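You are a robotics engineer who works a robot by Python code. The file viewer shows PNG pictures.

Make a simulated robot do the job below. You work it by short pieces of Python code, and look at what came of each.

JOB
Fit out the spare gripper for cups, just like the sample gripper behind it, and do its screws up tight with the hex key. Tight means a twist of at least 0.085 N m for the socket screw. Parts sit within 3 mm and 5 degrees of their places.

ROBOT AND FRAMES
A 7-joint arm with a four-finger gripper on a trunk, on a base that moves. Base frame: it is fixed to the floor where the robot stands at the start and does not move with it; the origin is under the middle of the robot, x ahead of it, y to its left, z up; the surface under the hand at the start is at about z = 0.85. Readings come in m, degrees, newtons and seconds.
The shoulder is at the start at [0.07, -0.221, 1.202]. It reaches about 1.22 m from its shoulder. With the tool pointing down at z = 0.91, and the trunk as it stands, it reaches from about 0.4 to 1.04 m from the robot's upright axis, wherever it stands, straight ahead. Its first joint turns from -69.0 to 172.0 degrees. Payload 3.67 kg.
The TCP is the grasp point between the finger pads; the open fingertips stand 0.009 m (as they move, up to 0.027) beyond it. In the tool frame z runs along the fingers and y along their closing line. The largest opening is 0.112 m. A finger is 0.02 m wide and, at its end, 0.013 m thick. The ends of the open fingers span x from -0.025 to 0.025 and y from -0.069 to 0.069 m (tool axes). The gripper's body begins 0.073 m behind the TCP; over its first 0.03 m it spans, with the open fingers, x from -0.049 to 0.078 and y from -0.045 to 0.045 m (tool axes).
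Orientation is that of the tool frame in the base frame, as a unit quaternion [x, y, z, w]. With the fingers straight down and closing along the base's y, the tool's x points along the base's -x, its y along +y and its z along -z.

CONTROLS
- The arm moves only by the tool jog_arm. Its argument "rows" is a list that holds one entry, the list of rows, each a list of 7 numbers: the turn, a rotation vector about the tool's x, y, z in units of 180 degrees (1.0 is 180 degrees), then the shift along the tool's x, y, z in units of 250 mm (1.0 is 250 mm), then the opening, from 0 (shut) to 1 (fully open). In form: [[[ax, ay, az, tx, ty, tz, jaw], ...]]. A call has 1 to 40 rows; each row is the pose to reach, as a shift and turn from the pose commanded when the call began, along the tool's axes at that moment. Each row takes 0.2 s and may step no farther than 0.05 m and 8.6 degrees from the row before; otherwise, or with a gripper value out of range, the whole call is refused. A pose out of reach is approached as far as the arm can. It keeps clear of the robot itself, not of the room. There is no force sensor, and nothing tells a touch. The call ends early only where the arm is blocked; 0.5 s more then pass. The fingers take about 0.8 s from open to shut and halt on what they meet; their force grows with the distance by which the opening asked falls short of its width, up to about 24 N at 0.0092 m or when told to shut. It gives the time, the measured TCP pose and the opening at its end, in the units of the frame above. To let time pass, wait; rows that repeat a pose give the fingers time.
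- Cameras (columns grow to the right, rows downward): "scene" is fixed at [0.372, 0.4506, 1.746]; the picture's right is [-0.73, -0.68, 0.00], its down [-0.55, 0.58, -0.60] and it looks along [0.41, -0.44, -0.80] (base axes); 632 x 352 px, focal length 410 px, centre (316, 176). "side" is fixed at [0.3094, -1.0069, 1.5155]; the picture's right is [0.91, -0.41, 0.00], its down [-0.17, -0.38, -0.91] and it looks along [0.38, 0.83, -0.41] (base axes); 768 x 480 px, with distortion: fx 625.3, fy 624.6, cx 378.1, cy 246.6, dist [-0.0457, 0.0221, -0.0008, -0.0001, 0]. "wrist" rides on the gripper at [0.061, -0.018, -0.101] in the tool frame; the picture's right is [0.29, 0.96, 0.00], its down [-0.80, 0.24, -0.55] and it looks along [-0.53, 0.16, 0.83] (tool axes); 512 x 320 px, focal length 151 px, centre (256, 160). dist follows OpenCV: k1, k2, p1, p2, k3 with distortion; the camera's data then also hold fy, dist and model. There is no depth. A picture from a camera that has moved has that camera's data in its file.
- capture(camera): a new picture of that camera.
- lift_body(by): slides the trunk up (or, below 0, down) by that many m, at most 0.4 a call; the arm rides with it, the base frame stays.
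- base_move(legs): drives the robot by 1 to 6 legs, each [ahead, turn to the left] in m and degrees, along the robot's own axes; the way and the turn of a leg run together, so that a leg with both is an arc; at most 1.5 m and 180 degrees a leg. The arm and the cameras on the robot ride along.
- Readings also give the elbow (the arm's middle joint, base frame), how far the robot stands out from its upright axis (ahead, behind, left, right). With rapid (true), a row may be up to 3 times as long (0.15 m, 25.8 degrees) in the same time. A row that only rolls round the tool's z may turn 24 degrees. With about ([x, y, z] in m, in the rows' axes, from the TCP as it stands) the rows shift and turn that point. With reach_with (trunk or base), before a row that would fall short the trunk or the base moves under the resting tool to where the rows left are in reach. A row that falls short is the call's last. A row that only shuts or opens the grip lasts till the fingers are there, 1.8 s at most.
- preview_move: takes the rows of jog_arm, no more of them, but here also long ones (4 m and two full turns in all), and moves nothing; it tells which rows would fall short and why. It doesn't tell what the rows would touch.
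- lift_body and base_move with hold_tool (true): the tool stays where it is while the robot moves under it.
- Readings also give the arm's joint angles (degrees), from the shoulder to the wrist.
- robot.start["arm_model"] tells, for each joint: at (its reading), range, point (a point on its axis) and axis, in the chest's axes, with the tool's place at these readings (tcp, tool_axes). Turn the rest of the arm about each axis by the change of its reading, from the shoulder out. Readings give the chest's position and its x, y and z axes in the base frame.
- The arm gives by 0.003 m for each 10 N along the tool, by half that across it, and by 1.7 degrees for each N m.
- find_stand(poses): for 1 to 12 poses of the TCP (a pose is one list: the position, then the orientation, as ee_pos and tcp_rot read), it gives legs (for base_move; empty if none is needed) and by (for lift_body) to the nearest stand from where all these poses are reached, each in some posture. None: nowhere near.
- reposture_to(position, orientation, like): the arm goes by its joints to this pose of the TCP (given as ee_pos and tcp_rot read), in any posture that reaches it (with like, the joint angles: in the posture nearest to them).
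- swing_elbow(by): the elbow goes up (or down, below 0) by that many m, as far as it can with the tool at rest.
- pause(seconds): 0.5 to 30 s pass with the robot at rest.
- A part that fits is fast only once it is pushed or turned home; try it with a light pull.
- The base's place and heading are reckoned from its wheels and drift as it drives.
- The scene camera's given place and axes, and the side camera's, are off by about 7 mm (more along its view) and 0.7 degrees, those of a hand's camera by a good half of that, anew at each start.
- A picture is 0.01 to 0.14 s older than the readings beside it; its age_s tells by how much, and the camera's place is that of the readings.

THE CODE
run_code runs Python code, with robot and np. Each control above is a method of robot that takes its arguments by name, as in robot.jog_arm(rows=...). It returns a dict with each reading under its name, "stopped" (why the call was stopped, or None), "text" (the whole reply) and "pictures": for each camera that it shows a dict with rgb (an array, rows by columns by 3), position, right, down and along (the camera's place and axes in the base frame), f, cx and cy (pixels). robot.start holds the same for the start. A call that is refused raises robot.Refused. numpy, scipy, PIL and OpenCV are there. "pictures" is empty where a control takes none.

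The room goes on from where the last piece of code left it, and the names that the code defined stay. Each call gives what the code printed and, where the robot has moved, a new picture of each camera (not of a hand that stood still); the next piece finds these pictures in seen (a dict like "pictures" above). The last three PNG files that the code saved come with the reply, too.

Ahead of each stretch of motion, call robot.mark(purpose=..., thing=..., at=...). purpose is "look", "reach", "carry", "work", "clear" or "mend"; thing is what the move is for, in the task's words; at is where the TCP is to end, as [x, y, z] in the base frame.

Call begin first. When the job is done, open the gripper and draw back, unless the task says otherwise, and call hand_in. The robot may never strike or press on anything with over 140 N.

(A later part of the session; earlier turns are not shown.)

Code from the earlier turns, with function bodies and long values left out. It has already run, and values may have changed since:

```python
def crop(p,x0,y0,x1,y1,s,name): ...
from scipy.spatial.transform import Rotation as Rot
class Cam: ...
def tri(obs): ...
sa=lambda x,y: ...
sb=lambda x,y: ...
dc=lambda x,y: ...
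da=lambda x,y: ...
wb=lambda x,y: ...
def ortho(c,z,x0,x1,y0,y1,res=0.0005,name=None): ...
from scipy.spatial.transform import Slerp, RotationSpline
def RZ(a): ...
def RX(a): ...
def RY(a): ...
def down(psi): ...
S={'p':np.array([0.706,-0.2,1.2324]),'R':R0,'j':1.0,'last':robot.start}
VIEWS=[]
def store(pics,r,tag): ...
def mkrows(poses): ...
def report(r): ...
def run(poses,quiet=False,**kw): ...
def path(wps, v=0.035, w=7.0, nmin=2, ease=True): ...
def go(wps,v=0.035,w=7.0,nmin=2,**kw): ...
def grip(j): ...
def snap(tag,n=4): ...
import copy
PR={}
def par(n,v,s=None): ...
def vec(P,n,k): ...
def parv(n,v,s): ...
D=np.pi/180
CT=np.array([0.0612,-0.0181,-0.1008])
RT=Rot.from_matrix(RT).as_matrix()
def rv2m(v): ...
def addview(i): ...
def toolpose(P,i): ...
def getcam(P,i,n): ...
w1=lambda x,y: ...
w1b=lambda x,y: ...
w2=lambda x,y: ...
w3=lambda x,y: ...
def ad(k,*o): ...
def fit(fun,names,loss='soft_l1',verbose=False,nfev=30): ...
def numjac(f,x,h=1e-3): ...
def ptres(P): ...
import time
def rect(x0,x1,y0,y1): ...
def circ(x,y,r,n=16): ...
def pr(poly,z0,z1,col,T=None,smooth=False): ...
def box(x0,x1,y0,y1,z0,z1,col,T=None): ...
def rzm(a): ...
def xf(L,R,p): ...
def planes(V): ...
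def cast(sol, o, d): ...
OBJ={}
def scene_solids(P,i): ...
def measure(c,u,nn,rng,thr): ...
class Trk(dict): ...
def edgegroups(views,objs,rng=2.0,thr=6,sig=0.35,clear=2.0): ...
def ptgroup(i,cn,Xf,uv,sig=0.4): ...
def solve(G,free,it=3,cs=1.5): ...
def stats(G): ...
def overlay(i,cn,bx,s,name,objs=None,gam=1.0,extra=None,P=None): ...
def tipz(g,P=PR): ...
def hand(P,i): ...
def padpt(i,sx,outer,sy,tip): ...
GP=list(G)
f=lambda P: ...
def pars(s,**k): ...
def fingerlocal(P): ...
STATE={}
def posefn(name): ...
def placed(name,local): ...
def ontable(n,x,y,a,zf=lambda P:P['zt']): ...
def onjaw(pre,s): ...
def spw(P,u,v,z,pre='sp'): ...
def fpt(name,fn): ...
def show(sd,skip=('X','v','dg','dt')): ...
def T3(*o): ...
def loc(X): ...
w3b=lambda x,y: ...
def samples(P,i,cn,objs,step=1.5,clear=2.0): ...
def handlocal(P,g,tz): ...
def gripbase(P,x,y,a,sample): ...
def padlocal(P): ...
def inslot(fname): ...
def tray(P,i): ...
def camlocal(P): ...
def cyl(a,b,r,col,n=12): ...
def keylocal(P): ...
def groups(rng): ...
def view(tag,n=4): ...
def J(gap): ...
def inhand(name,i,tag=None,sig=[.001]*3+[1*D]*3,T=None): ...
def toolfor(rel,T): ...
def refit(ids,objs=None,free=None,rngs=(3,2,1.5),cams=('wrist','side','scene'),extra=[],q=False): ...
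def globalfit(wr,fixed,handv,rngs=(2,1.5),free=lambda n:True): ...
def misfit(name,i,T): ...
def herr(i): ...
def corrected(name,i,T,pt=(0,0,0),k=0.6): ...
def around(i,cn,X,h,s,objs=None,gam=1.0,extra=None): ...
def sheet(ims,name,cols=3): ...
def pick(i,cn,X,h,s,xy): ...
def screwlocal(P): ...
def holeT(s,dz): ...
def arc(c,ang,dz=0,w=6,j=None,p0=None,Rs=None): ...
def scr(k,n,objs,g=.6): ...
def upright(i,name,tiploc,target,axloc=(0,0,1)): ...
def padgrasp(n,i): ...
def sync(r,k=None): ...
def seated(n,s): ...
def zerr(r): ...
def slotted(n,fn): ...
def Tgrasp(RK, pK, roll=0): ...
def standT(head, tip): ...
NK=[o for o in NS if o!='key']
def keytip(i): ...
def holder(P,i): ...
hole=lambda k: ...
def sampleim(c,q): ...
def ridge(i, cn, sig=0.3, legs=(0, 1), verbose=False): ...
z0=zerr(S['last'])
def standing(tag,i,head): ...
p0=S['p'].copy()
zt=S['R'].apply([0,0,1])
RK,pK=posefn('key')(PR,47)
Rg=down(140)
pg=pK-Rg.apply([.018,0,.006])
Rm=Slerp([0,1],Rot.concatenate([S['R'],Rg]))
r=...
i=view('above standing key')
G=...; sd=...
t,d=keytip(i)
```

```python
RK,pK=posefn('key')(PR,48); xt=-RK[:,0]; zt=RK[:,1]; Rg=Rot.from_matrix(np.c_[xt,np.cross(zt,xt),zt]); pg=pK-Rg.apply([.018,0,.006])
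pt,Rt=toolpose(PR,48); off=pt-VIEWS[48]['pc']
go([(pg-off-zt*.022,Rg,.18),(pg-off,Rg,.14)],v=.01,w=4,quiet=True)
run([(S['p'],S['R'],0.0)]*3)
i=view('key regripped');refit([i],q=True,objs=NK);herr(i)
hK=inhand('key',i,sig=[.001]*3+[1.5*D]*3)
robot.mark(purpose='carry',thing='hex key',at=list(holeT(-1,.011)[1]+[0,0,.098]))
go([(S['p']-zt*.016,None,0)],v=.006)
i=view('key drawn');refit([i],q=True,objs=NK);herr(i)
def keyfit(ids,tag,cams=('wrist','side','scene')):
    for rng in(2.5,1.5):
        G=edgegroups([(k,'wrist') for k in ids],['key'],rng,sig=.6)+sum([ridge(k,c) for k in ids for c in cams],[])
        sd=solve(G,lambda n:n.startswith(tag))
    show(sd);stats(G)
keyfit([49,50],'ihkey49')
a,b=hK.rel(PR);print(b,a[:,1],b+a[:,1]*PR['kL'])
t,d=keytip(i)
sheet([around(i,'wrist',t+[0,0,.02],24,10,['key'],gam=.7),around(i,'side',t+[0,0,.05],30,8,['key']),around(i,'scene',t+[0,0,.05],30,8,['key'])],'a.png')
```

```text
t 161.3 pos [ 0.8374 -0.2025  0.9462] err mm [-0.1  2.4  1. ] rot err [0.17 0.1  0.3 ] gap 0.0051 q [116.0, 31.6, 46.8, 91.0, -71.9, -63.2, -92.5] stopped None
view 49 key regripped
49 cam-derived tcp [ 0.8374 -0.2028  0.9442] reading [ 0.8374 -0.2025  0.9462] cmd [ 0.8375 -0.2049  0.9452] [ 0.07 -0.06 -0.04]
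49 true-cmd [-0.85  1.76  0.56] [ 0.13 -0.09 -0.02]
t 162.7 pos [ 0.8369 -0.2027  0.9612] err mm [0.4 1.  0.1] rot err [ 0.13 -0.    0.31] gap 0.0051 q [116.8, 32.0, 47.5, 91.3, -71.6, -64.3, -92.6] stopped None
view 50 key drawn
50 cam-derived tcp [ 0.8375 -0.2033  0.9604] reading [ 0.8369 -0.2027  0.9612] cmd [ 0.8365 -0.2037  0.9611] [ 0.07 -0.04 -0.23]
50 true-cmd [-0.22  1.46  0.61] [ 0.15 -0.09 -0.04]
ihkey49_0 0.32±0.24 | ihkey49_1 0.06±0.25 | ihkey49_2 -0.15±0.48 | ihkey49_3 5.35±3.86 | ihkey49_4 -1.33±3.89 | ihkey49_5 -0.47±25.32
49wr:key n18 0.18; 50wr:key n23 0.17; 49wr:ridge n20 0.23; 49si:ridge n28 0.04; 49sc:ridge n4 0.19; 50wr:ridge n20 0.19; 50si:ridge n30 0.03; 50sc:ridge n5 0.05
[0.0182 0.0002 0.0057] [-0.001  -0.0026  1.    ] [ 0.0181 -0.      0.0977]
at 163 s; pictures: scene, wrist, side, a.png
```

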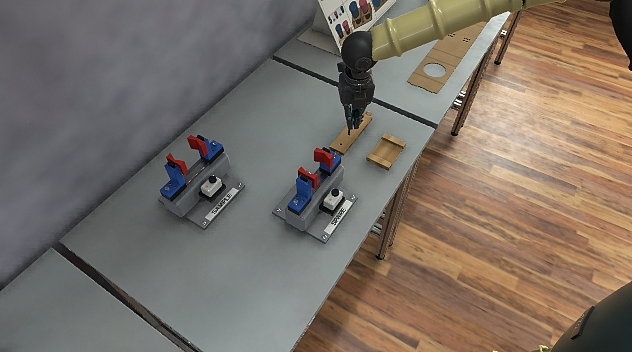

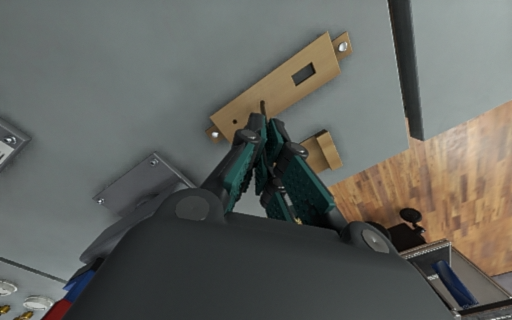

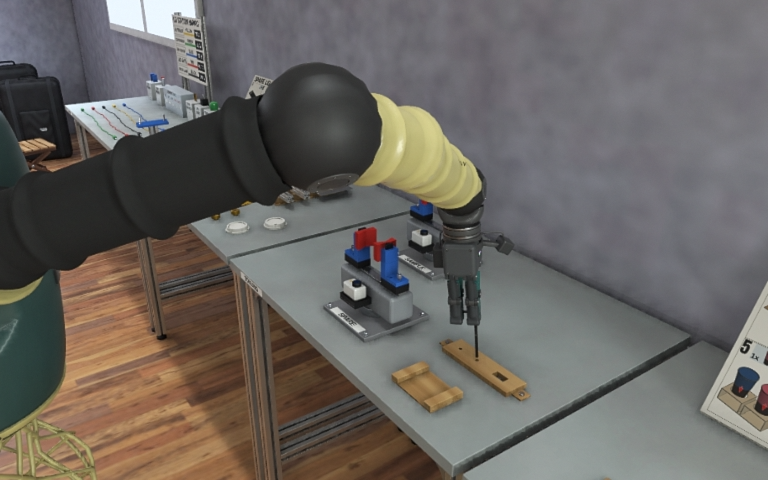

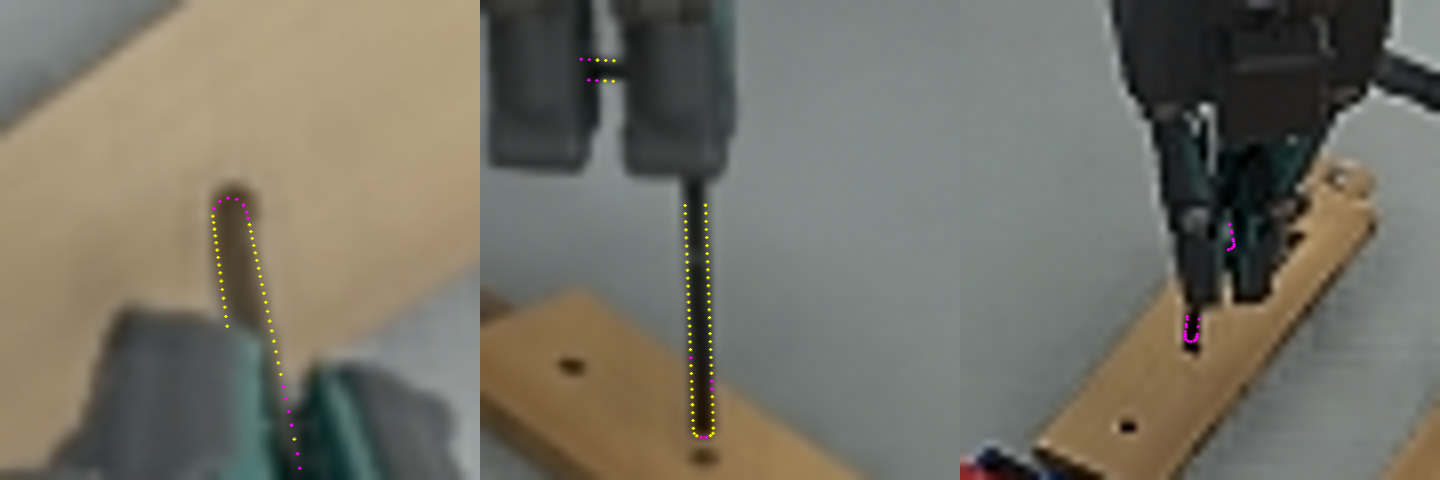

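```python
TIP=b+a[:,1]*PR['kL']
def keypose(tip,psi):
    R=down(psi); return np.array(tip)-R.apply(TIP),R
top1=holeT(-1,.011)[1]
p,R=keypose(top1+[0,0,.004],190)
p0=S['p'].copy()
r=go([(p0+[-.012,.012,.07],down(150),0),(p+[.012,-.03,.022],down(180),0),(p,R,0)],v=.025,w=7); print(r['text'])
i=view('key over S1');refit([i],q=True,objs=NK);herr(i)
t,d=keytip(i);print('tip off',loc(t)-loc(top1),d);ridge(i,'side',verbose=True);ridge(i,'scene',verbose=True)
sheet([around(i,'wrist',t,15,16,['key','S1'],gam=.7),around(i,'side',t,15,16,['key','S1']),around(i,'scene',t,15,16,['key','S1'])],'a.png')
sheet([around(k,'wrist',top1,8,24,[],gam=.8,extra=[top1]) for k in(30,31,40)]+[around(k,'wrist',holeT(1,.011)[1],8,24,[],gam=.8,extra=[holeT(1,.011)[1]]) for k in(34,35,36)],'b.png')
```

```text
t 165.6 pos [ 0.7579 -0.0611  1.0787] err mm [-1.9  1.9 -0. ] rot err [ 0.25 -0.21 -0.13] gap 0.0051 q [119.9, 28.7, 60.9, 97.5, -65.0, -74.3, -131.3] stopped None
t: 165.6
ee_pos: [0.7579, -0.0611, 1.0787]
tcp_rot: [0.996, 0.086, 0.002, -0.002]
finger_gap: 0.0051
joint angles: [119.9, 28.7, 60.9, 97.5, -65.0, -74.3, -131.3]
elbow: [0.4867, -0.4446, 1.414]
joints allow a turn about the tool's z of: [320.0, -40.0]
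trunk travel left (down, up): [-0.641, 0.199]
robot x, y, heading: [-0.0007, 0.0046, 0.1]
stands out: [0.842, 0.28, 0.3, 0.537]
chest position: [0.0003, 0.0005, 1.1941]
chest axes: [[1.0, -0.0001, -0.0001], [0.0001, 1.0, 0.0002], [0.0001, -0.0002, 1.0]]
view 51 key over S1
51 cam-derived tcp [ 0.758  -0.0619  1.0788] reading [ 0.7579 -0.0611  1.0787] cmd [ 0.7598 -0.063   1.0787] [0.04 0.16 0.05]
51 true-cmd [-0.55  0.35  0.11] [ 0.49 -0.08 -0.37]
tip off [-0.0002  0.0011  0.0042] [ 0.      0.0109 -0.9999]
51 side 29 offsets [0.3 0.3 0.3 0.3 0.2 0.2 0.5 0.8 0.5 0.3 0.3 0.3 0.1 0.3 0.5 0.3 0.2 0.3 0.4 0.4 0.3 0.4 0.4 0.3 0.3 0.3 0.3 0.3 0.3] width 4.53
51 scene 22 offsets [ 0.1 -0.  -0.1 -0.1 -0.1 -0.1 -0.   0.1  0.2  0.2  0.2  0.3  0.3  0.1  0.   0.   0.  -0.  -0.1  0.3 -0.  -0.4] width 3.79
at 166 s; pictures: scene, wrist, side, a.png, b.png
```

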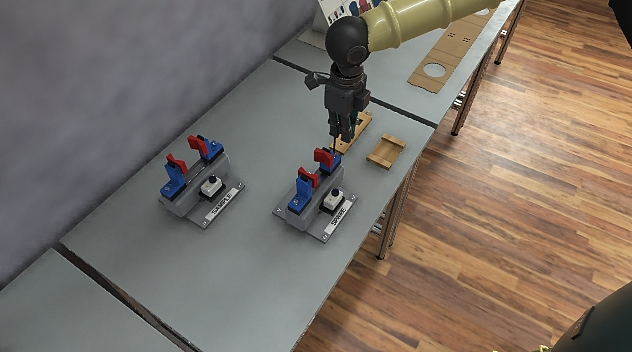

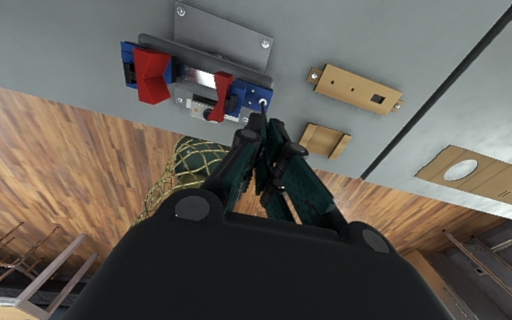

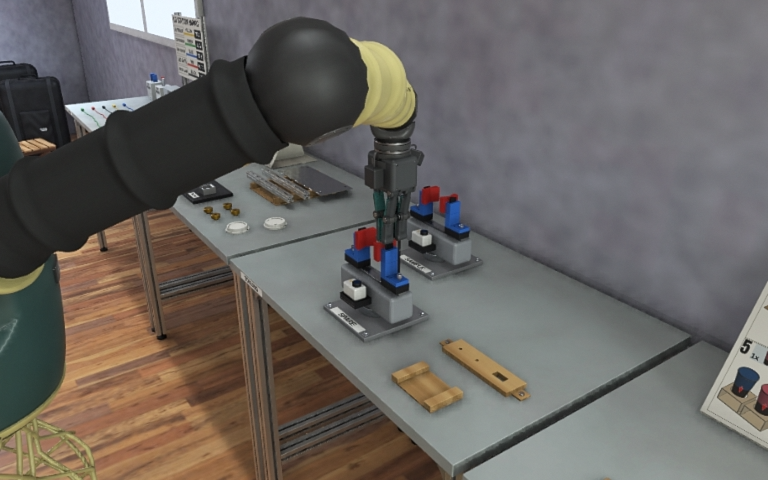

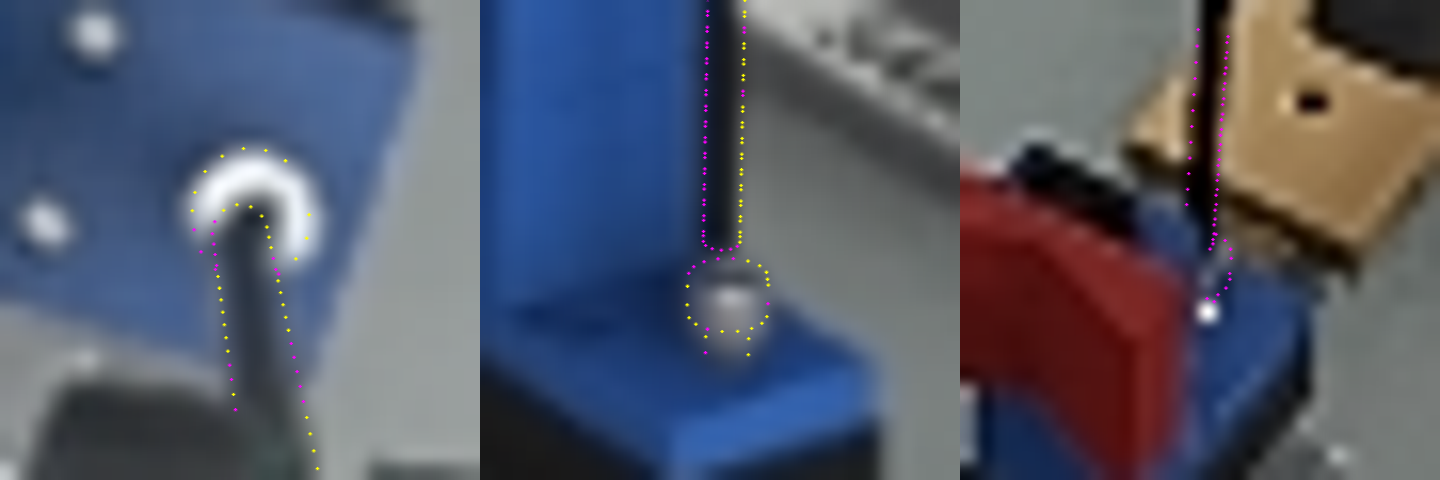

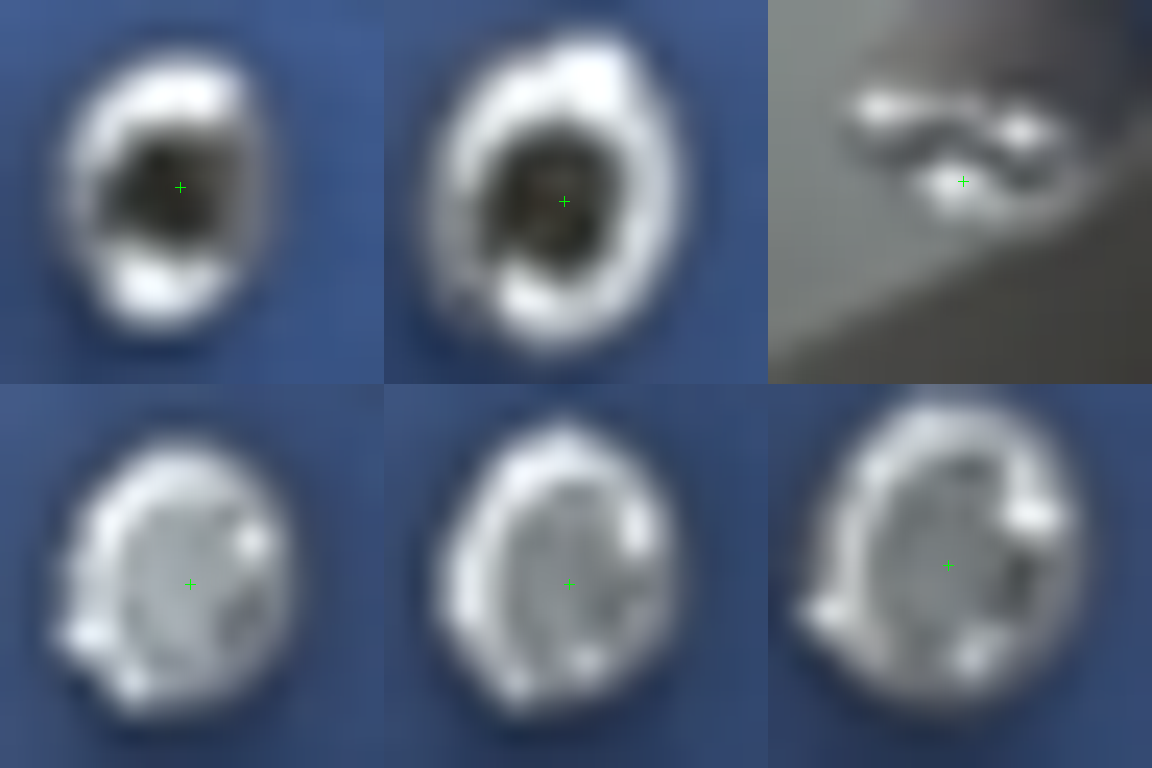

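```python
par('wf',0,.003);par('wcx',0,.003);par('wcy',0,.003);par('wk',0,.005);par('sdf',0,.003);par('scf',0,.003)
def getcam(P,i,n):
    c=copy.copy(VIEWS[i]['cams'][n])
    if n=='wrist':
        p,R=toolpose(P,i); d=vec(P,'he',6); c.pos=p+R@(CT+d[:3]); c.R=R@rv2m(d[3:])@RT
        c.cx+=c.f*P['wcx'];c.cy+=c.f*P['wcy'];c.f=c.fy=c.f*(1+P['wf']);c.dist=np.array([P['wk'],0,0,0,0])
    else:
        d=vec(P,n,6); c.pos=c.pos+d[:3]; c.R=rv2m(d[3:])@c.R; k=1+P['sdf' if n=='side' else 'scf']; c.f*=k;c.fy*=k
    return c
PRold=dict(PR)
WV=[0,1,2,3,4,5,6,8,10,11,13,14,15,17,20,21,23,27,30,31,34,36,37,39,41,44,48,51]
t0=time.time()
st=[o for o in OBJ if o not in('hand','S1','S2','key')]
for rng in(1.5,):
    G=edgegroups([(0,'scene'),(0,'side'),(37,'side'),(37,'scene'),(48,'side'),(48,'scene')]+[(i,'wrist') for i in WV],st,rng)+edgegroups([(i,'wrist') for i in WV]+[(i,'side') for i in(0,1,2,32,37,48,51)],['hand'],rng,sig=.7)
    print(time.time()-t0)
    G+=sum([ridge(k,c) for k in(49,50,51) for c in('wrist','side','scene')],[])
    sd=solve(G+GP[-1:],lambda n:not n.startswith('X'),it=2)
print(time.time()-t0)
show({k:v for k,v in sd.items() if k.startswith(('scene','side','he','w','sdf','scf','zt','sp','sa','j','hv','pv','se','f','ihkey','kL'))})
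```

```text
15.852204084396362
42.14854693412781
scene0 -0.31±0.89 | scene1 -8.77±0.95 | scene2 -3.66±1.42 | scene3 -0.62±0.35 | scene4 2.32±0.42 | scene5 -0.85±0.48 | side0 -6.28±0.83 | side1 -11.70±1.28 | side2 -0.94±0.82 | side3 5.87±0.22 | side4 -1.35±0.24 | side5 5.82±0.45 | he0 -0.24±0.08 | he1 -3.69±0.06 | he2 -2.61±0.22 | he3 -5.27±0.35 | he4 -0.31±0.41 | he5 -1.31±0.49 | zt 849.68±0.21 | jz 108.29±0.06 | jt 16.28±0.04 | jw 15.43±0.02 | j0 41.22±0.03 | j1 92.43±0.06 | hv 81.79±0.08 | pv 65.81±0.05 | spx 763.12±0.08 | spy 20.88±0.09 | sax 1006.19±0.16 | say 196.12±0.16 | spa 174.06±0.44 | saa 173.35±0.50 | fL 51.60±0.04 | fw 14.88±0.01 | ft 7.37±0.03 | fU 15.81±0.02 | fH 59.96±0.05 | fpx 24.83±0.04 | fhx 40.80±0.06 | fpy 7.98±0.04 | fpr 2.09±0.02 | fhr 3.21±0.03 | hv0 -355.33±0.17 | hv1 -184.76±0.10 | seA0 -0.21±0.05 | seA1 0.11±0.05 | seA2 -3.71±1.40 | seB0 -0.56±0.04 | seB1 -0.12±0.03 | seB2 -6.68±0.88 | ihkey49_0 -0.05±0.26 | ihkey49_1 -0.05±0.30 | ihkey49_2 -0.44±0.56 | ihkey49_3 2.03±4.33 | ihkey49_4 -0.14±3.65 | ihkey49_5 2.82±25.55 | wf -0.28±0.33 | wcx 2.01±0.22 | wcy 1.14±0.40 | wk 0.13±0.10 | sdf 6.10±1.27 | scf -0.09±1.76
at 166 s; pictures: none, as the robot has not moved
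```

```python
par('S1r',.0045,.001)
def screwlocal(P): return [pr(circ(0,0,P['S1r']),-.0055,0,'~s'),pr(circ(0,0,.0025,12),-.005-P['sL'],-.0055,'_s2')]
for k in(1,2): placed(f'S{k}',screwlocal)
for rng in(1.5,1.5):
    G=edgegroups([(k,'wrist') for k in(30,31,34,35,36,51)]+[(k,'side') for k in(21,32,37,48,51)],['S1','S2'],rng,sig=.6)
    sd=solve(G,lambda n:n in('S1u','S1v','S2u','S2v','S1r','S1h'))
show(sd);stats(G)
a,b=hK.rel(PR);TIP=b+a[:,1]*PR['kL'];print(TIP)
i=51;top1=posefn('S1')(PR,i)[1];top2=posefn('S2')(PR,i)[1]
t,d=keytip(i);print('tip off',loc(t)-loc(top1),d);ridge(i,'side',verbose=True);ridge(i,'scene',verbose=True);ridge(i,'wrist',verbose=True);herr(51)
sheet([around(i,'wrist',t,10,20,['key','S1'],gam=.7),around(i,'side',t,10,20,['key','S1']),around(31,'wrist',top1,10,20,['S1']),around(36,'wrist',top2,10,20,['S2']),around(44,'wrist',top1,10,20,['S1']),around(48,'scene',top2,10,20,['S2'])],'a.png')
```

```text
S1h 10.15±0.26 | S1u -0.03±0.12 | S1v -0.18±0.12 | S2u 0.23±0.11 | S2v 0.14±0.11 | S1r 4.51±0.06
30wr:S1 n15 0.15; 31wr:S1 n18 0.15; 34wr:S2 n16 0.26; 35wr:S2 n15 0.11; 36wr:S2 n20 0.46; 51wr:S1 n8 0.29; 21si:S1 n13 0.28; 21si:S2 n14 0.30; 32si:S1 n13 0.34; 32si:S2 n8 0.34; 37si:S1 n13 0.16; 37si:S2 n8 0.31; 48si:S1 n13 0.21; 48si:S2 n8 0.30; 51si:S1 n12 0.38; 51si:S2 n8 0.30
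[0.0178 0.0002 0.0974]
tip off [-0.0003  0.0013  0.0051] [ 0.0016  0.0035 -1.    ]
51 side 29 offsets [-0.  -0.1 -0.1 -0.1 -0.1 -0.1  0.1  0.4  0.2  0.   0.   0.  -0.2 -0.1  0.2  0.1 -0.1  0.   0.2  0.1  0.1  0.1  0.1  0.1  0.1  0.1  0.1  0.1  0.1] width 4.53
51 scene 22 offsets [ 0.1 -0.  -0.1 -0.1 -0.1 -0.1 -0.   0.1  0.2  0.2  0.3  0.3  0.3  0.2  0.1  0.1  0.1  0.  -0.   0.4  0.1 -0.3] width 3.78
51 wrist 19 offsets [ 0.3  0.4  0.4 -0.  -0.2 -0.2 -0.2 -0.2 -0.2 -0.1 -0.1 -0.  -0.  -0.  -0.   0.   0.1  0.2  0.3] width 3.36
51 true-cmd [-0.76  1.15 -0.12] [ 0.24 -0.07 -0.18]
at 166 s; pictures: a.png
```

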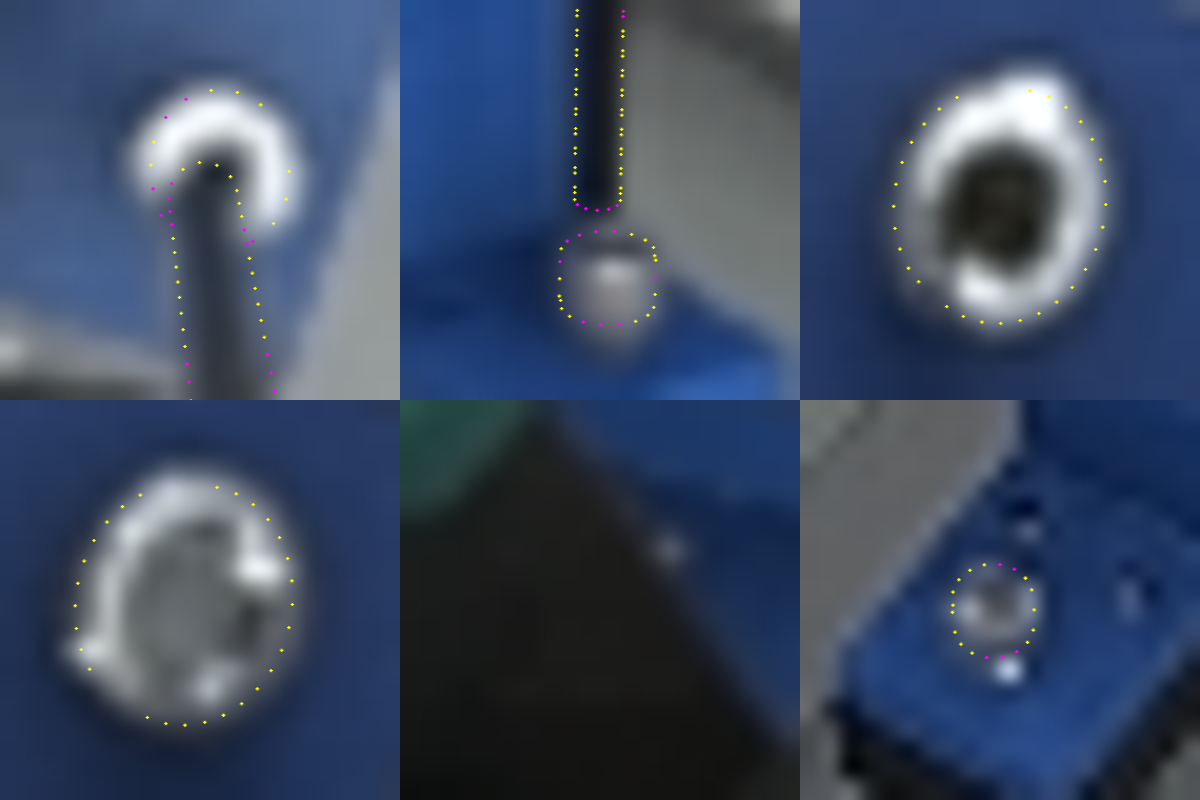

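```python
def cmdtip(): return S['p']+S['R'].apply(TIP)
def cmdpsi(): x=S['R'].apply([-1,0,0]); return np.degrees(np.arctan2(x[1],x[0]))
PSI={'v':190.}
def kmove(seq,quiet=False):
    # seq: list of (tip, psi); rows about the key's tip
    rows=[];t0=cmdtip();R0_=S['R'];ps0=PSI['v']
    for tip,psi in seq:
        rows.append([0.,0.,float(-(psi-ps0)/180),*[float(x) for x in R0_.inv().apply(np.array(tip)-t0)/.25],0.])
    r=robot.jog_arm(rows=[rows],about=[float(x) for x in TIP])
    tip,psi=seq[-1]; S['R']=R0_*Rot.from_euler('z',-(psi-ps0),degrees=True); S['p']=np.array(tip)-S['R'].apply(TIP); S['last']=r; PSI['v']=psi
    if r['stopped'] or 'out of reach' in r['text']: print(r['text'])
    if not quiet: report(r)
    return r
robot.mark(purpose='work',thing='hex key in the right screw',at=list(S['p']+[0,0,-.008]))
C1=cmdtip()+(top1-t)+rzm(PR['spa'])@[0,-.0001,0]; print(C1-top1)
z0=zerr(S['last'])
r=kmove([(C1+[0,0,z],190) for z in(.003,.0015,.0005,-.0005,-.0015,-.0015)])
r=kmove([(C1+[0,0,-.0015],190-a) for a in np.arange(7,71,7)])
i=view('key on S1');refit([i],q=True,objs=NK);herr(i)
t,d=keytip(i);print('tip off',loc(t)-loc(top1),d)
sheet([around(i,'wrist',t,10,20,['key','S1'],gam=.7),around(i,'side',t,10,20,['key','S1']),around(i,'side',t,10,20,[])],'a.png')
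```

```text
[ 0.0006 -0.0016  0.0001]
t 166.9 pos [ 0.7595 -0.0631  1.0737] err mm [-0.9  1.3  1.6] rot err [ 0.35 -0.08 -0.13] gap 0.0051 q [119.7, 28.7, 60.6, 97.5, -65.2, -73.9, -131.4] stopped None
t 169.4 pos [ 0.7693 -0.0442  1.0734] err mm [0.1 1.8 1.3] rot err [-0.04  0.16  0.25] gap 0.0051 q [125.2, 22.6, 51.8, 95.4, -57.3, -67.8, -65.3] stopped None
view 52 key on S1
52 cam-derived tcp [ 0.7686 -0.0447  1.0712] reading [ 0.7693 -0.0442  1.0734] cmd [ 0.7692 -0.046   1.0721] [-0.13 -0.13  0.02]
52 true-cmd [-1.    2.07  0.38] [-0.13  0.02  0.18]
tip off [-0.0003  0.0003 -0.001 ] [-0.0009 -0.0027 -1.    ]
at 169 s; pictures: scene, wrist, side, a.png
```

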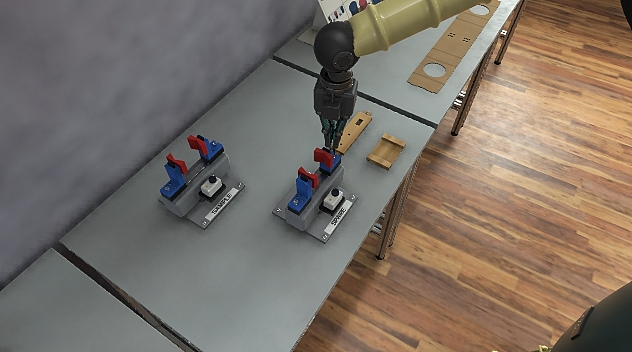

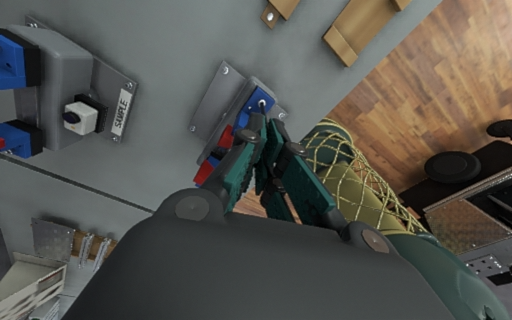

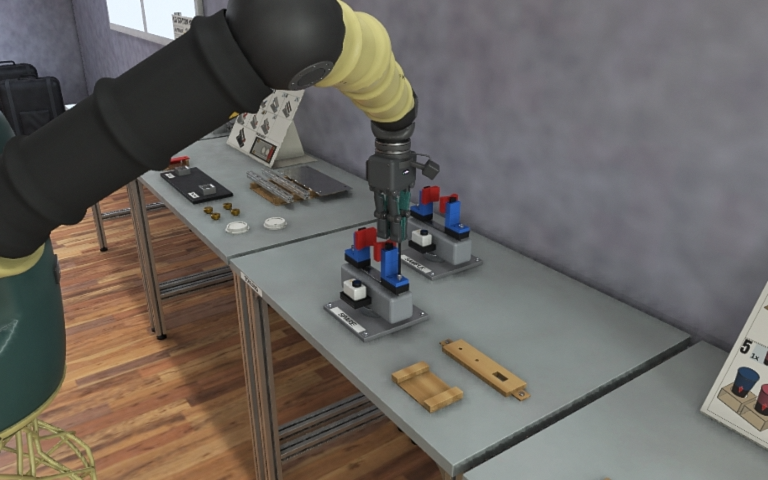

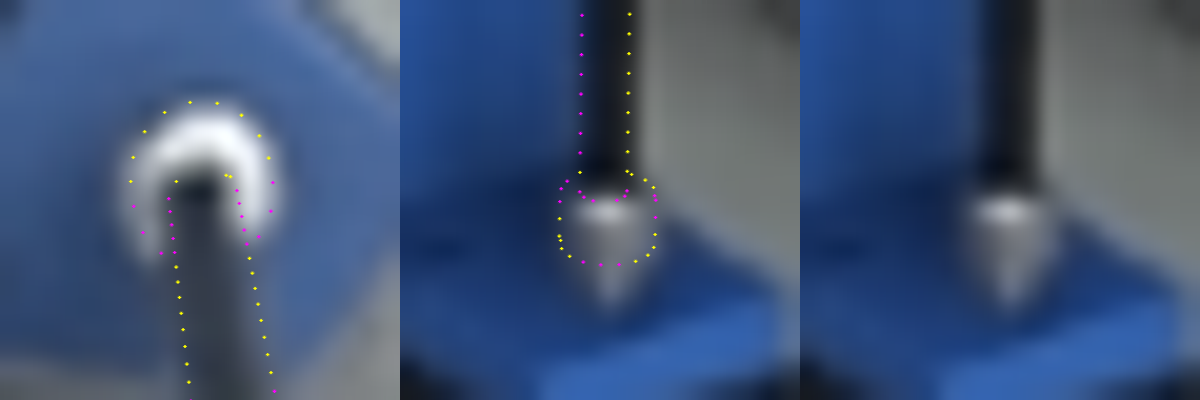

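```python
zb=S['last']['ee_pos'][2]
r=kmove([(C1+[0,0,z],120) for z in(-.003,-.004,-.004)]); print((r['ee_pos'][2]-zb)*1000)
i=view('key on S1',2);refit([i],q=True,objs=NK,rngs=(2,1.5));herr(i)
t,d=keytip(i);print('tip off',loc(t)-loc(top1),d)
```

```text
t 170.7 pos [ 0.7688 -0.0432  1.0707] err mm [-0.4  2.8  1.1] rot err [0.21 0.14 0.41] gap 0.0051 q [125.1, 22.7, 51.7, 95.3, -57.3, -67.6, -65.5] stopped None
-2.6999999999999247
view 53 key on S1
53 cam-derived tcp [ 0.7698 -0.0447  1.0701] reading [ 0.7688 -0.0432  1.0707] cmd [ 0.7692 -0.046   1.0696] [-0.16 -0.04 -0.17]
53 true-cmd [-0.87  1.58  0.91] [0.14 0.07 0.28]
tip off [-0.0002  0.0003 -0.0031] [-0.0018  0.002  -1.    ]
at 171 s; pictures: scene, wrist, side
```

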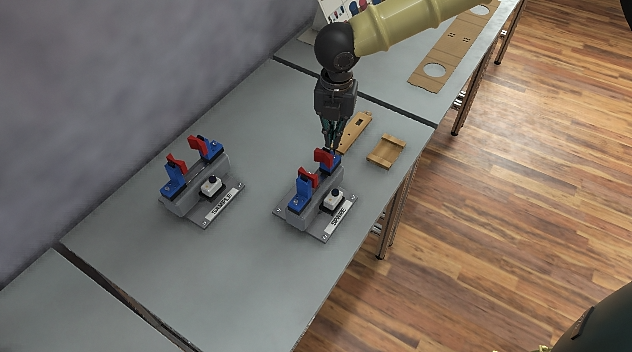

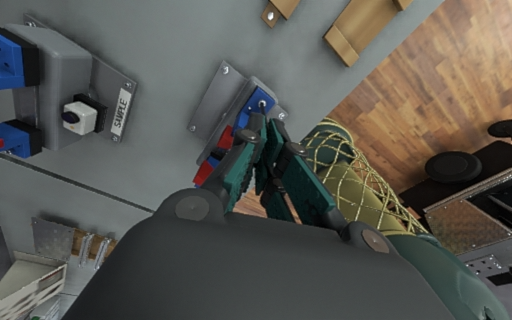

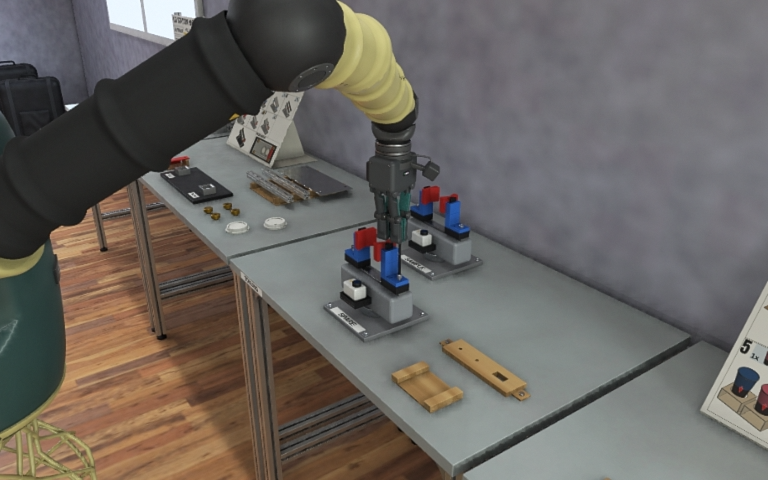

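```python
def stroke(C,z0_,z1_,ps1,w=12,quiet=False):
    ps0=PSI['v']; n=int(np.ceil(abs(ps1-ps0)/w))+1; wt=np.ones(n)
    if n>=4: wt[[0,-1]]=.5
    u=np.cumsum(wt)/wt.sum()
    return kmove([(C+[0,0,z0_+(z1_-z0_)*x],ps0+(ps1-ps0)*x) for x in u],quiet)
def look(tag,top,n=2,cams=('wrist','side','scene')):
    i=view(tag,n);refit([i],q=True,objs=NK,rngs=(2.5,1.5),cams=('wrist',));herr(i)
    t,d=keytip(i);print('psi',PSI['v'],'tip off mm',((loc(t)-loc(top))*1e3).round(2),'tip true-cmd',((t-cmdtip())*1e3).round(2),'gap',VIEWS[i]['gap']); return i,t
stroke(C1,-.005,-.0058,0)
i,t=look('stroke 1 mid',top1)
r=stroke(C1,-.0058,-.0065,-120);print(r['text'])
i,t=look('stroke 1 end',top1)
sheet([around(k,'side',top1,10,20,[]) for k in(53,54,55)],'a.png')
```

```text
Traceback (most recent call last):
  File "code71", line 10, in <module>
    stroke(C1,-.005,-.0058,0)
    ~~~~~~^^^^^^^^^^^^^^^^^^^
  File "code71", line 6, in stroke
    return kmove([(C+[0,0,z0_+(z1_-z0_)*x],ps0+(ps1-ps0)*x) for x in u],quiet)
  File "code69", line 10, in kmove
    r=robot.jog_arm(rows=[rows],about=[float(x) for x in TIP])
Refused: row 2 steps farther than a row can; nothing moved
at 171 s; pictures: scene, wrist, side
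```

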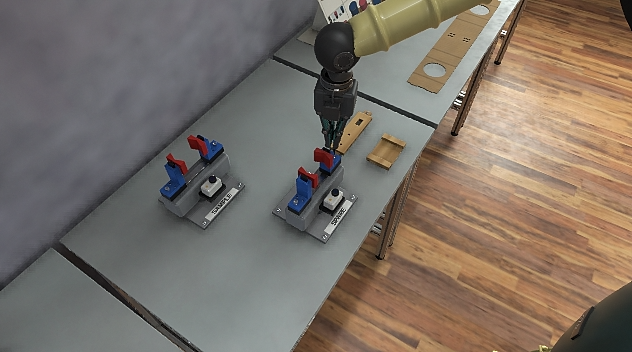

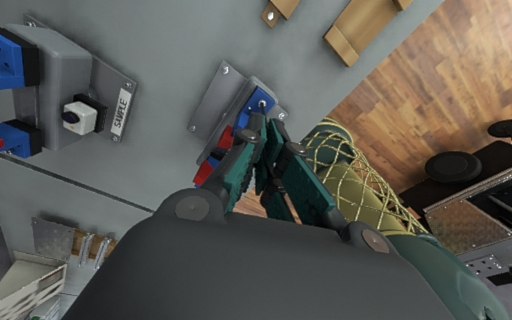

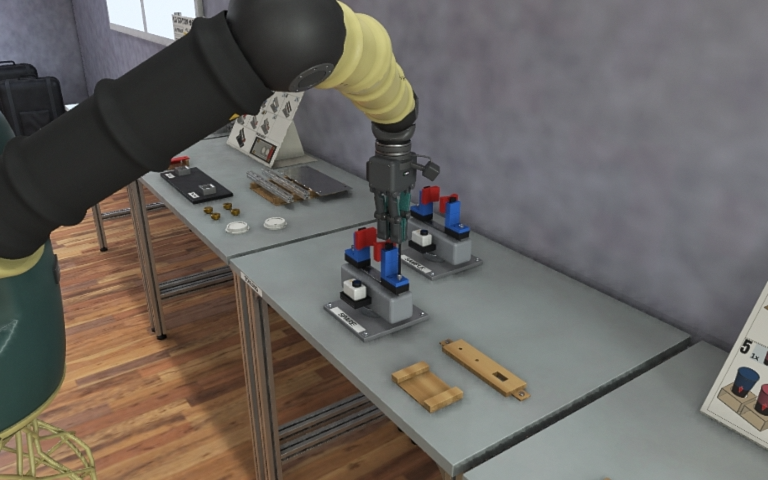

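```python
def stroke(C,z0_,z1_,ps1,w=8.4,quiet=False):
    ps0=PSI['v']; n=int(np.ceil(abs(ps1-ps0)/w))+1; wt=np.ones(n)
    if n>=4: wt[[0,-1]]=.5
    u=np.cumsum(wt)/wt.sum()
    return kmove([(C+[0,0,z0_+(z1_-z0_)*x],ps0+(ps1-ps0)*x) for x in u],quiet)
stroke(C1,-.005,-.0058,0)
i,t=look('stroke 1 mid',top1)
r=stroke(C1,-.0058,-.0065,-120);print(r['text'])
i,t=look('stroke 1 end',top1)
sheet([around(k,'side',top1,10,20,[]) for k in(53,54,55)],'a.png')
```

```text
t 174.4 pos [ 0.7952 -0.0601  1.0695] err mm [-0.5  1.5  1.7] rot err [ 0.23  0.23 -0.  ] gap 0.0051 q [135.5, 9.9, 30.0, 91.5, -33.2, -55.7, 36.7] stopped None
view 54 stroke 1 mid
54 cam-derived tcp [ 0.7945 -0.0606  1.069 ] reading [ 0.7952 -0.0601  1.0695] cmd [ 0.7957 -0.0616  1.0678] [-0.06  0.07 -0.02]
54 true-cmd [-1.05  2.15  2.2 ] [-0.04 -0.03  0.26]
psi 0.0 tip off mm [-0.28  0.46 -3.53] tip true-cmd [-1.    1.99  2.19] gap 0.0051
t 178.0 pos [ 0.7691 -0.0762  1.0698] err mm [0.2 0.6 2.7] rot err [ 0.13 -0.45 -0.1 ] gap 0.0051 q [144.9, -10.1, 6.6, 96.9, 6.1, -46.8, 127.1] stopped None
t: 178.0
ee_pos: [0.7691, -0.0762, 1.0698]
tcp_rot: [0.866, 0.499, 0.004, 0.001]
finger_gap: 0.0051
joint angles: [144.9, -10.1, 6.6, 96.9, 6.1, -46.8, 127.1]
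elbow: [0.3947, -0.1289, 1.5904]
joints allow a turn about the tool's z of: [20.0, -350.0]
trunk travel left (down, up): [-0.641, 0.199]
robot x, y, heading: [-0.0007, 0.0046, 0.1]
stands out: [0.826, 0.28, 0.3, 0.3]
chest position: [0.0001, 0.0005, 1.1936]
chest axes: [[1.0, -0.0001, 0.0003], [0.0001, 1.0, 0.0004], [-0.0003, -0.0004, 1.0]]
view 55 stroke 1 end
55 cam-derived tcp [ 0.7678 -0.076   1.0685] reading [ 0.7691 -0.0762  1.0698] cmd [ 0.7689 -0.0768  1.0671] [ 0.13  0.04 -0.02]
55 true-cmd [-0.86  1.03  2.37] [ 0.16 -0.42 -0.04]
psi -120.0 tip off mm [ 0.45 -0.38 -3.93] tip true-cmd [-0.14  1.3   2.48] gap 0.0051
at 178 s; pictures: scene, wrist, side, a.png
```

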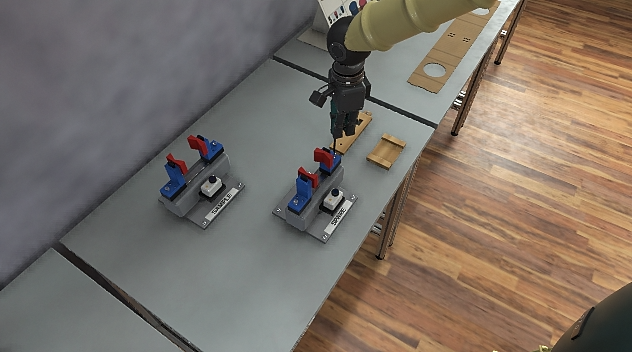

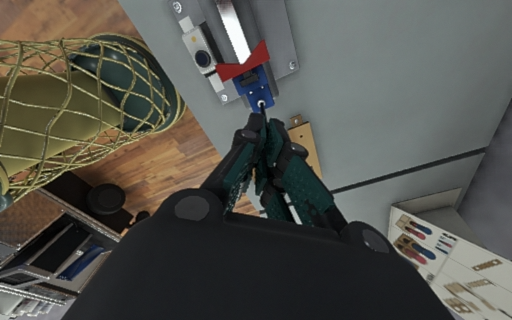

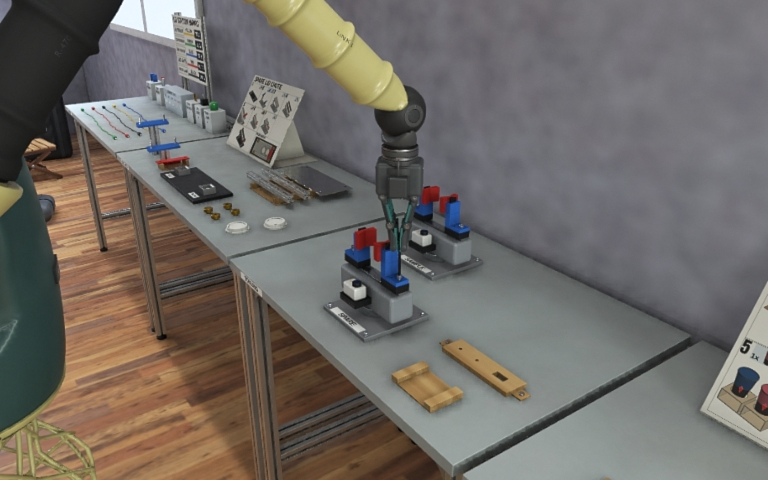

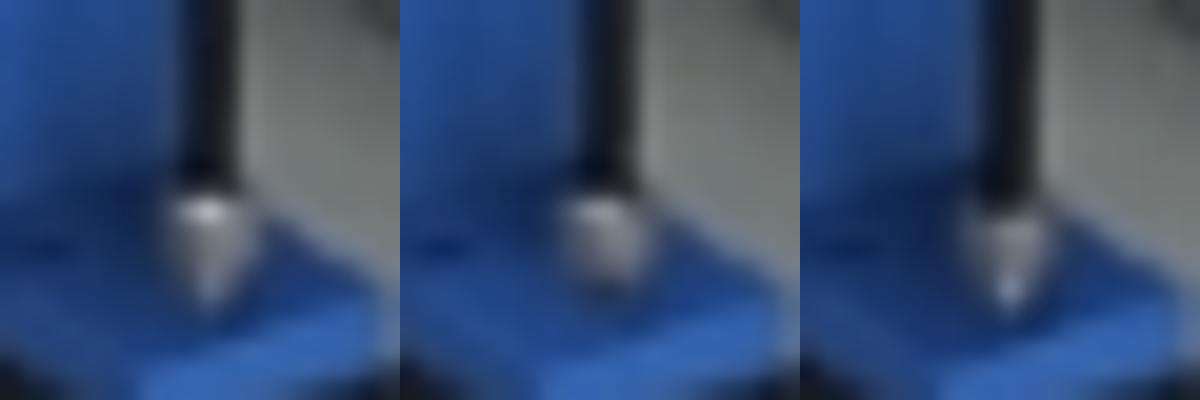

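```python
def windback(C,zlift,ps1,C2=None,w=20):
    ps0=PSI['v']; t0=cmdtip(); C2=C if C2 is None else C2
    seq=[(t0*.5+(C+[0,0,zlift])*.5,ps0+2),(C+[0,0,zlift],ps0+2),(C+[0,0,zlift],ps0+2)]
    n=int(np.ceil((ps1-ps0-2)/w))+2; wt=np.ones(n); wt[[0,-1]]=.3; wt[[1,-2]]=.7; u=np.cumsum(wt)/wt.sum()
    seq+=[(C+(C2-C)*x+[0,0,zlift],ps0+2+(ps1-ps0-2)*x) for x in u]
    return kmove(seq,rapid=True)
def kmove(seq,quiet=False,**kw):
    rows=[];t0=cmdtip();R0_=S['R'];ps0=PSI['v']
    for tip,psi in seq:
        rows.append([0.,0.,float(-(psi-ps0)/180),*[float(x) for x in R0_.inv().apply(np.array(tip)-t0)/.25],0.])
    r=robot.jog_arm(rows=[rows],about=[float(x) for x in TIP],**kw)
    tip,psi=seq[-1]; S['R']=R0_*Rot.from_euler('z',-(psi-ps0),degrees=True); S['p']=np.array(tip)-S['R'].apply(TIP); S['last']=r; PSI['v']=psi
    if r['stopped'] or 'out of reach' in r['text']: print(r['text'])
    if not quiet: report(r)
    return r
for e in(180,200,215): print(e,robot.preview_move(rows=[[[0,0,-(x+120)/180,0,0,.0,0] for x in(-30,60,150,e)]])['text'])
r=windback(C1,.002,183)
i,t=look('wound back',top1)
sheet([around(i,'wrist',t,10,20,['key','S1'],gam=.7),around(i,'side',top1,10,20,['key','S1']),around(i,'side',top1,10,20,[])],'a.png')
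```

```text
180 every row is in reach
200 every row is in reach
215 every row is in reach
t 183.4 pos [ 0.7598 -0.0591  1.0758] err mm [-0.3  3.1  0.2] rot err [ 0.22  0.24 -0.25] gap 0.0051 q [120.4, 28.1, 60.1, 97.2, -64.3, -73.8, -124.6] stopped None
view 56 wound back
56 cam-derived tcp [ 0.7611 -0.06    1.0763] reading [ 0.7598 -0.0591  1.0758] cmd [ 0.7601 -0.0622  1.0756] [-0.11 -0.24  0.08]
56 true-cmd [0.33 1.77 0.54] [ 0.19  0.07 -0.26]
psi 183.0 tip off mm [0.91 0.27 2.61] tip true-cmd [0.21 2.02 0.52] gap 0.0051
at 183 s; pictures: scene, wrist, side, a.png
```

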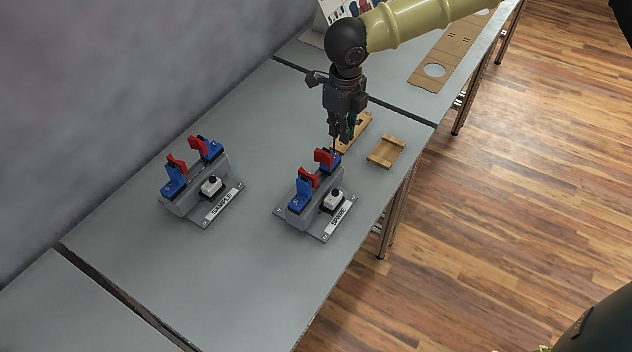

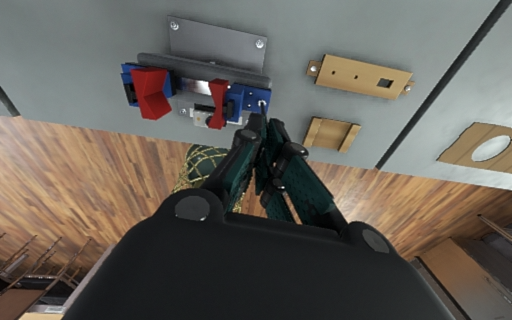

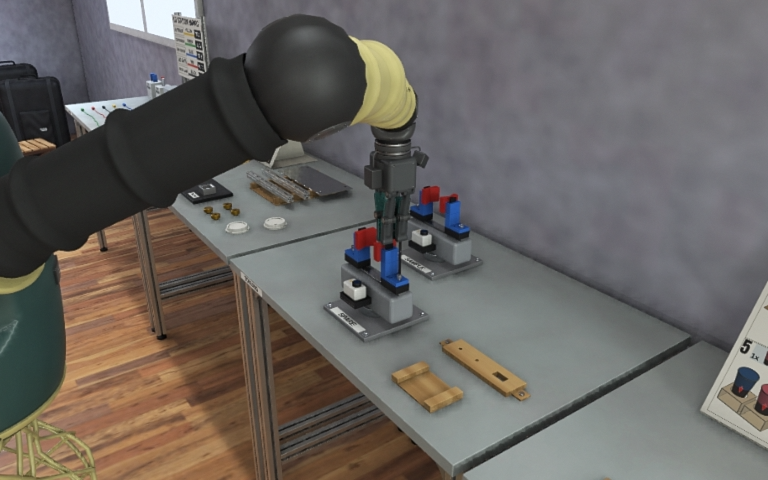

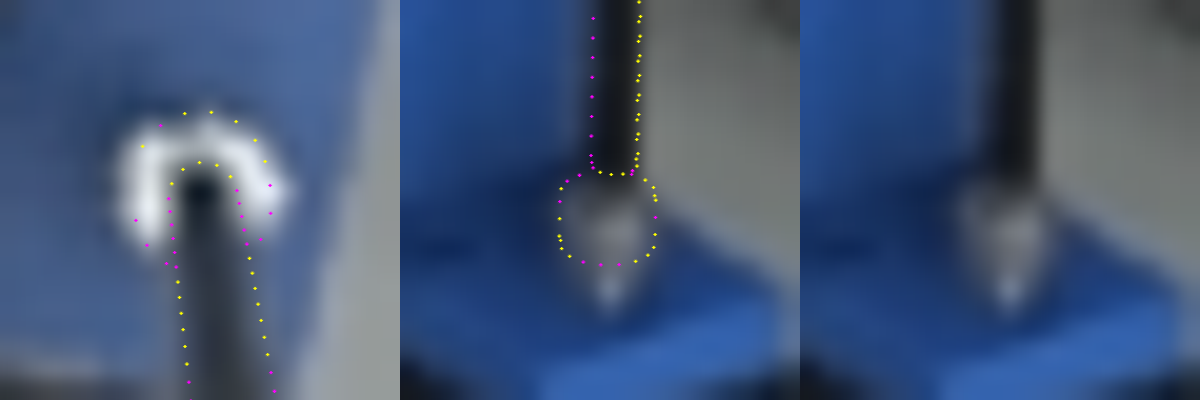

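```python
ref=np.array([0,.0002,0])
dC=-rzm(PR['spa'])@((loc(t)-loc(top1)-ref)*[1,1,0]); print(dC)
zb=zerr(S['last'])
r=kmove([(C1+dC+[0,0,z],183) for z in(.001,-.0005,-.002,-.0035,-.0045)]); print((zerr(r)-zb)*1e3)
```

```text
[-0.0009 -0.0002  0.    ]
t 185.1 pos [ 0.7602 -0.0601  1.0699] err mm [0.9 2.3 0.8] rot err [ 0.22  0.24 -0.25] gap 0.0051 q [120.2, 28.1, 59.7, 97.5, -64.6, -73.3, -124.4] stopped None
0.5999999999999339
at 185 s; pictures: scene, wrist, side
```

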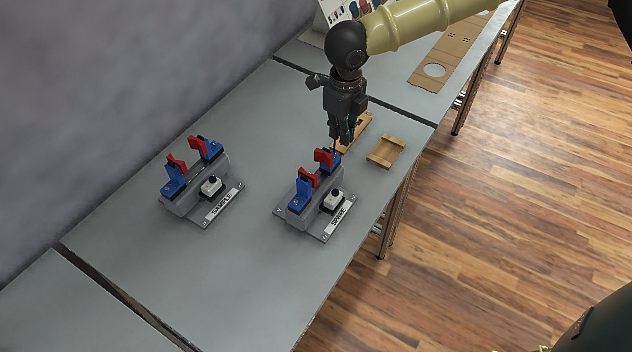

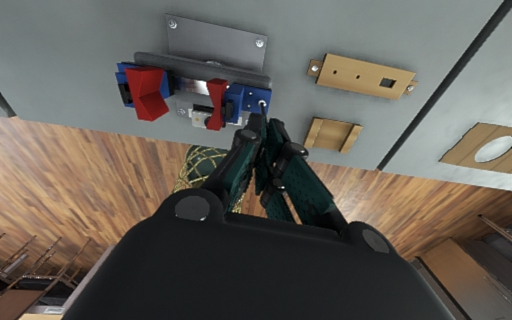

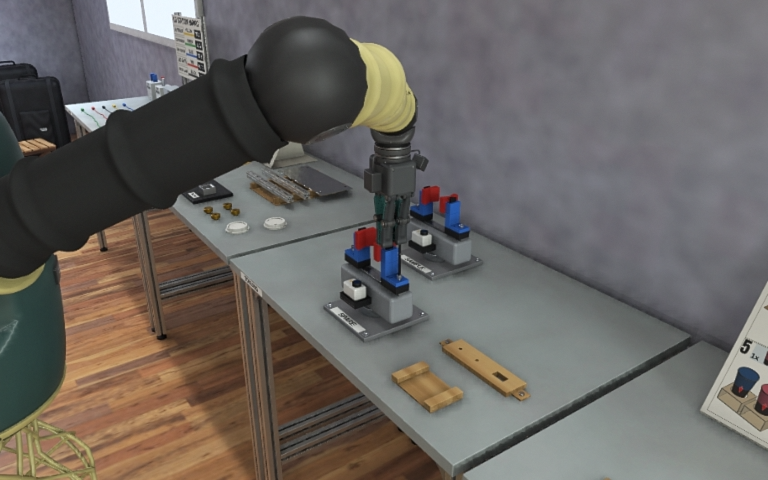

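```python
def stroke2(Ca,Cb,z0_,z1_,ps1,w=8.4,quiet=False):
    ps0=PSI['v']; n=int(np.ceil(abs(ps1-ps0)/w))+1; wt=np.ones(n)
    if n>=4: wt[[0,-1]]=.5
    u=np.cumsum(wt)/wt.sum()
    return kmove([(Ca+(Cb-Ca)*min(1,x*abs(ps1-ps0)/50)+[0,0,z0_+(z1_-z0_)*x],ps0+(ps1-ps0)*x) for x in u],quiet)
r=stroke2(C1+dC,C1,-.0057,-.007,-130)
i,t=look('stroke 2 end',top1)
sheet([around(k,'side',top1,10,20,[],extra=[top1]) for k in(53,55,i)],'a.png')
```

```text
t 193.2 pos [ 0.7663 -0.0735  1.0694] err mm [-0.1  1.5  2.8] rot err [0.36 0.04 0.05] gap 0.0051 q [145.1, -11.2, 5.7, 97.0, 8.2, -47.2, 135.5] stopped None
view 57 stroke 2 end
57 cam-derived tcp [ 0.7669 -0.0741  1.0687] reading [ 0.7663 -0.0735  1.0694] cmd [ 0.7664 -0.075   1.0666] [-0.1  -0.08 -0.12]
57 true-cmd [-0.    1.09  2.46] [ 0.44 -0.07  0.15]
psi -130.0 tip off mm [ 0.76  0.15 -4.33] tip true-cmd [0.08 1.87 2.58] gap 0.0051
at 193 s; pictures: scene, wrist, side, a.png
```

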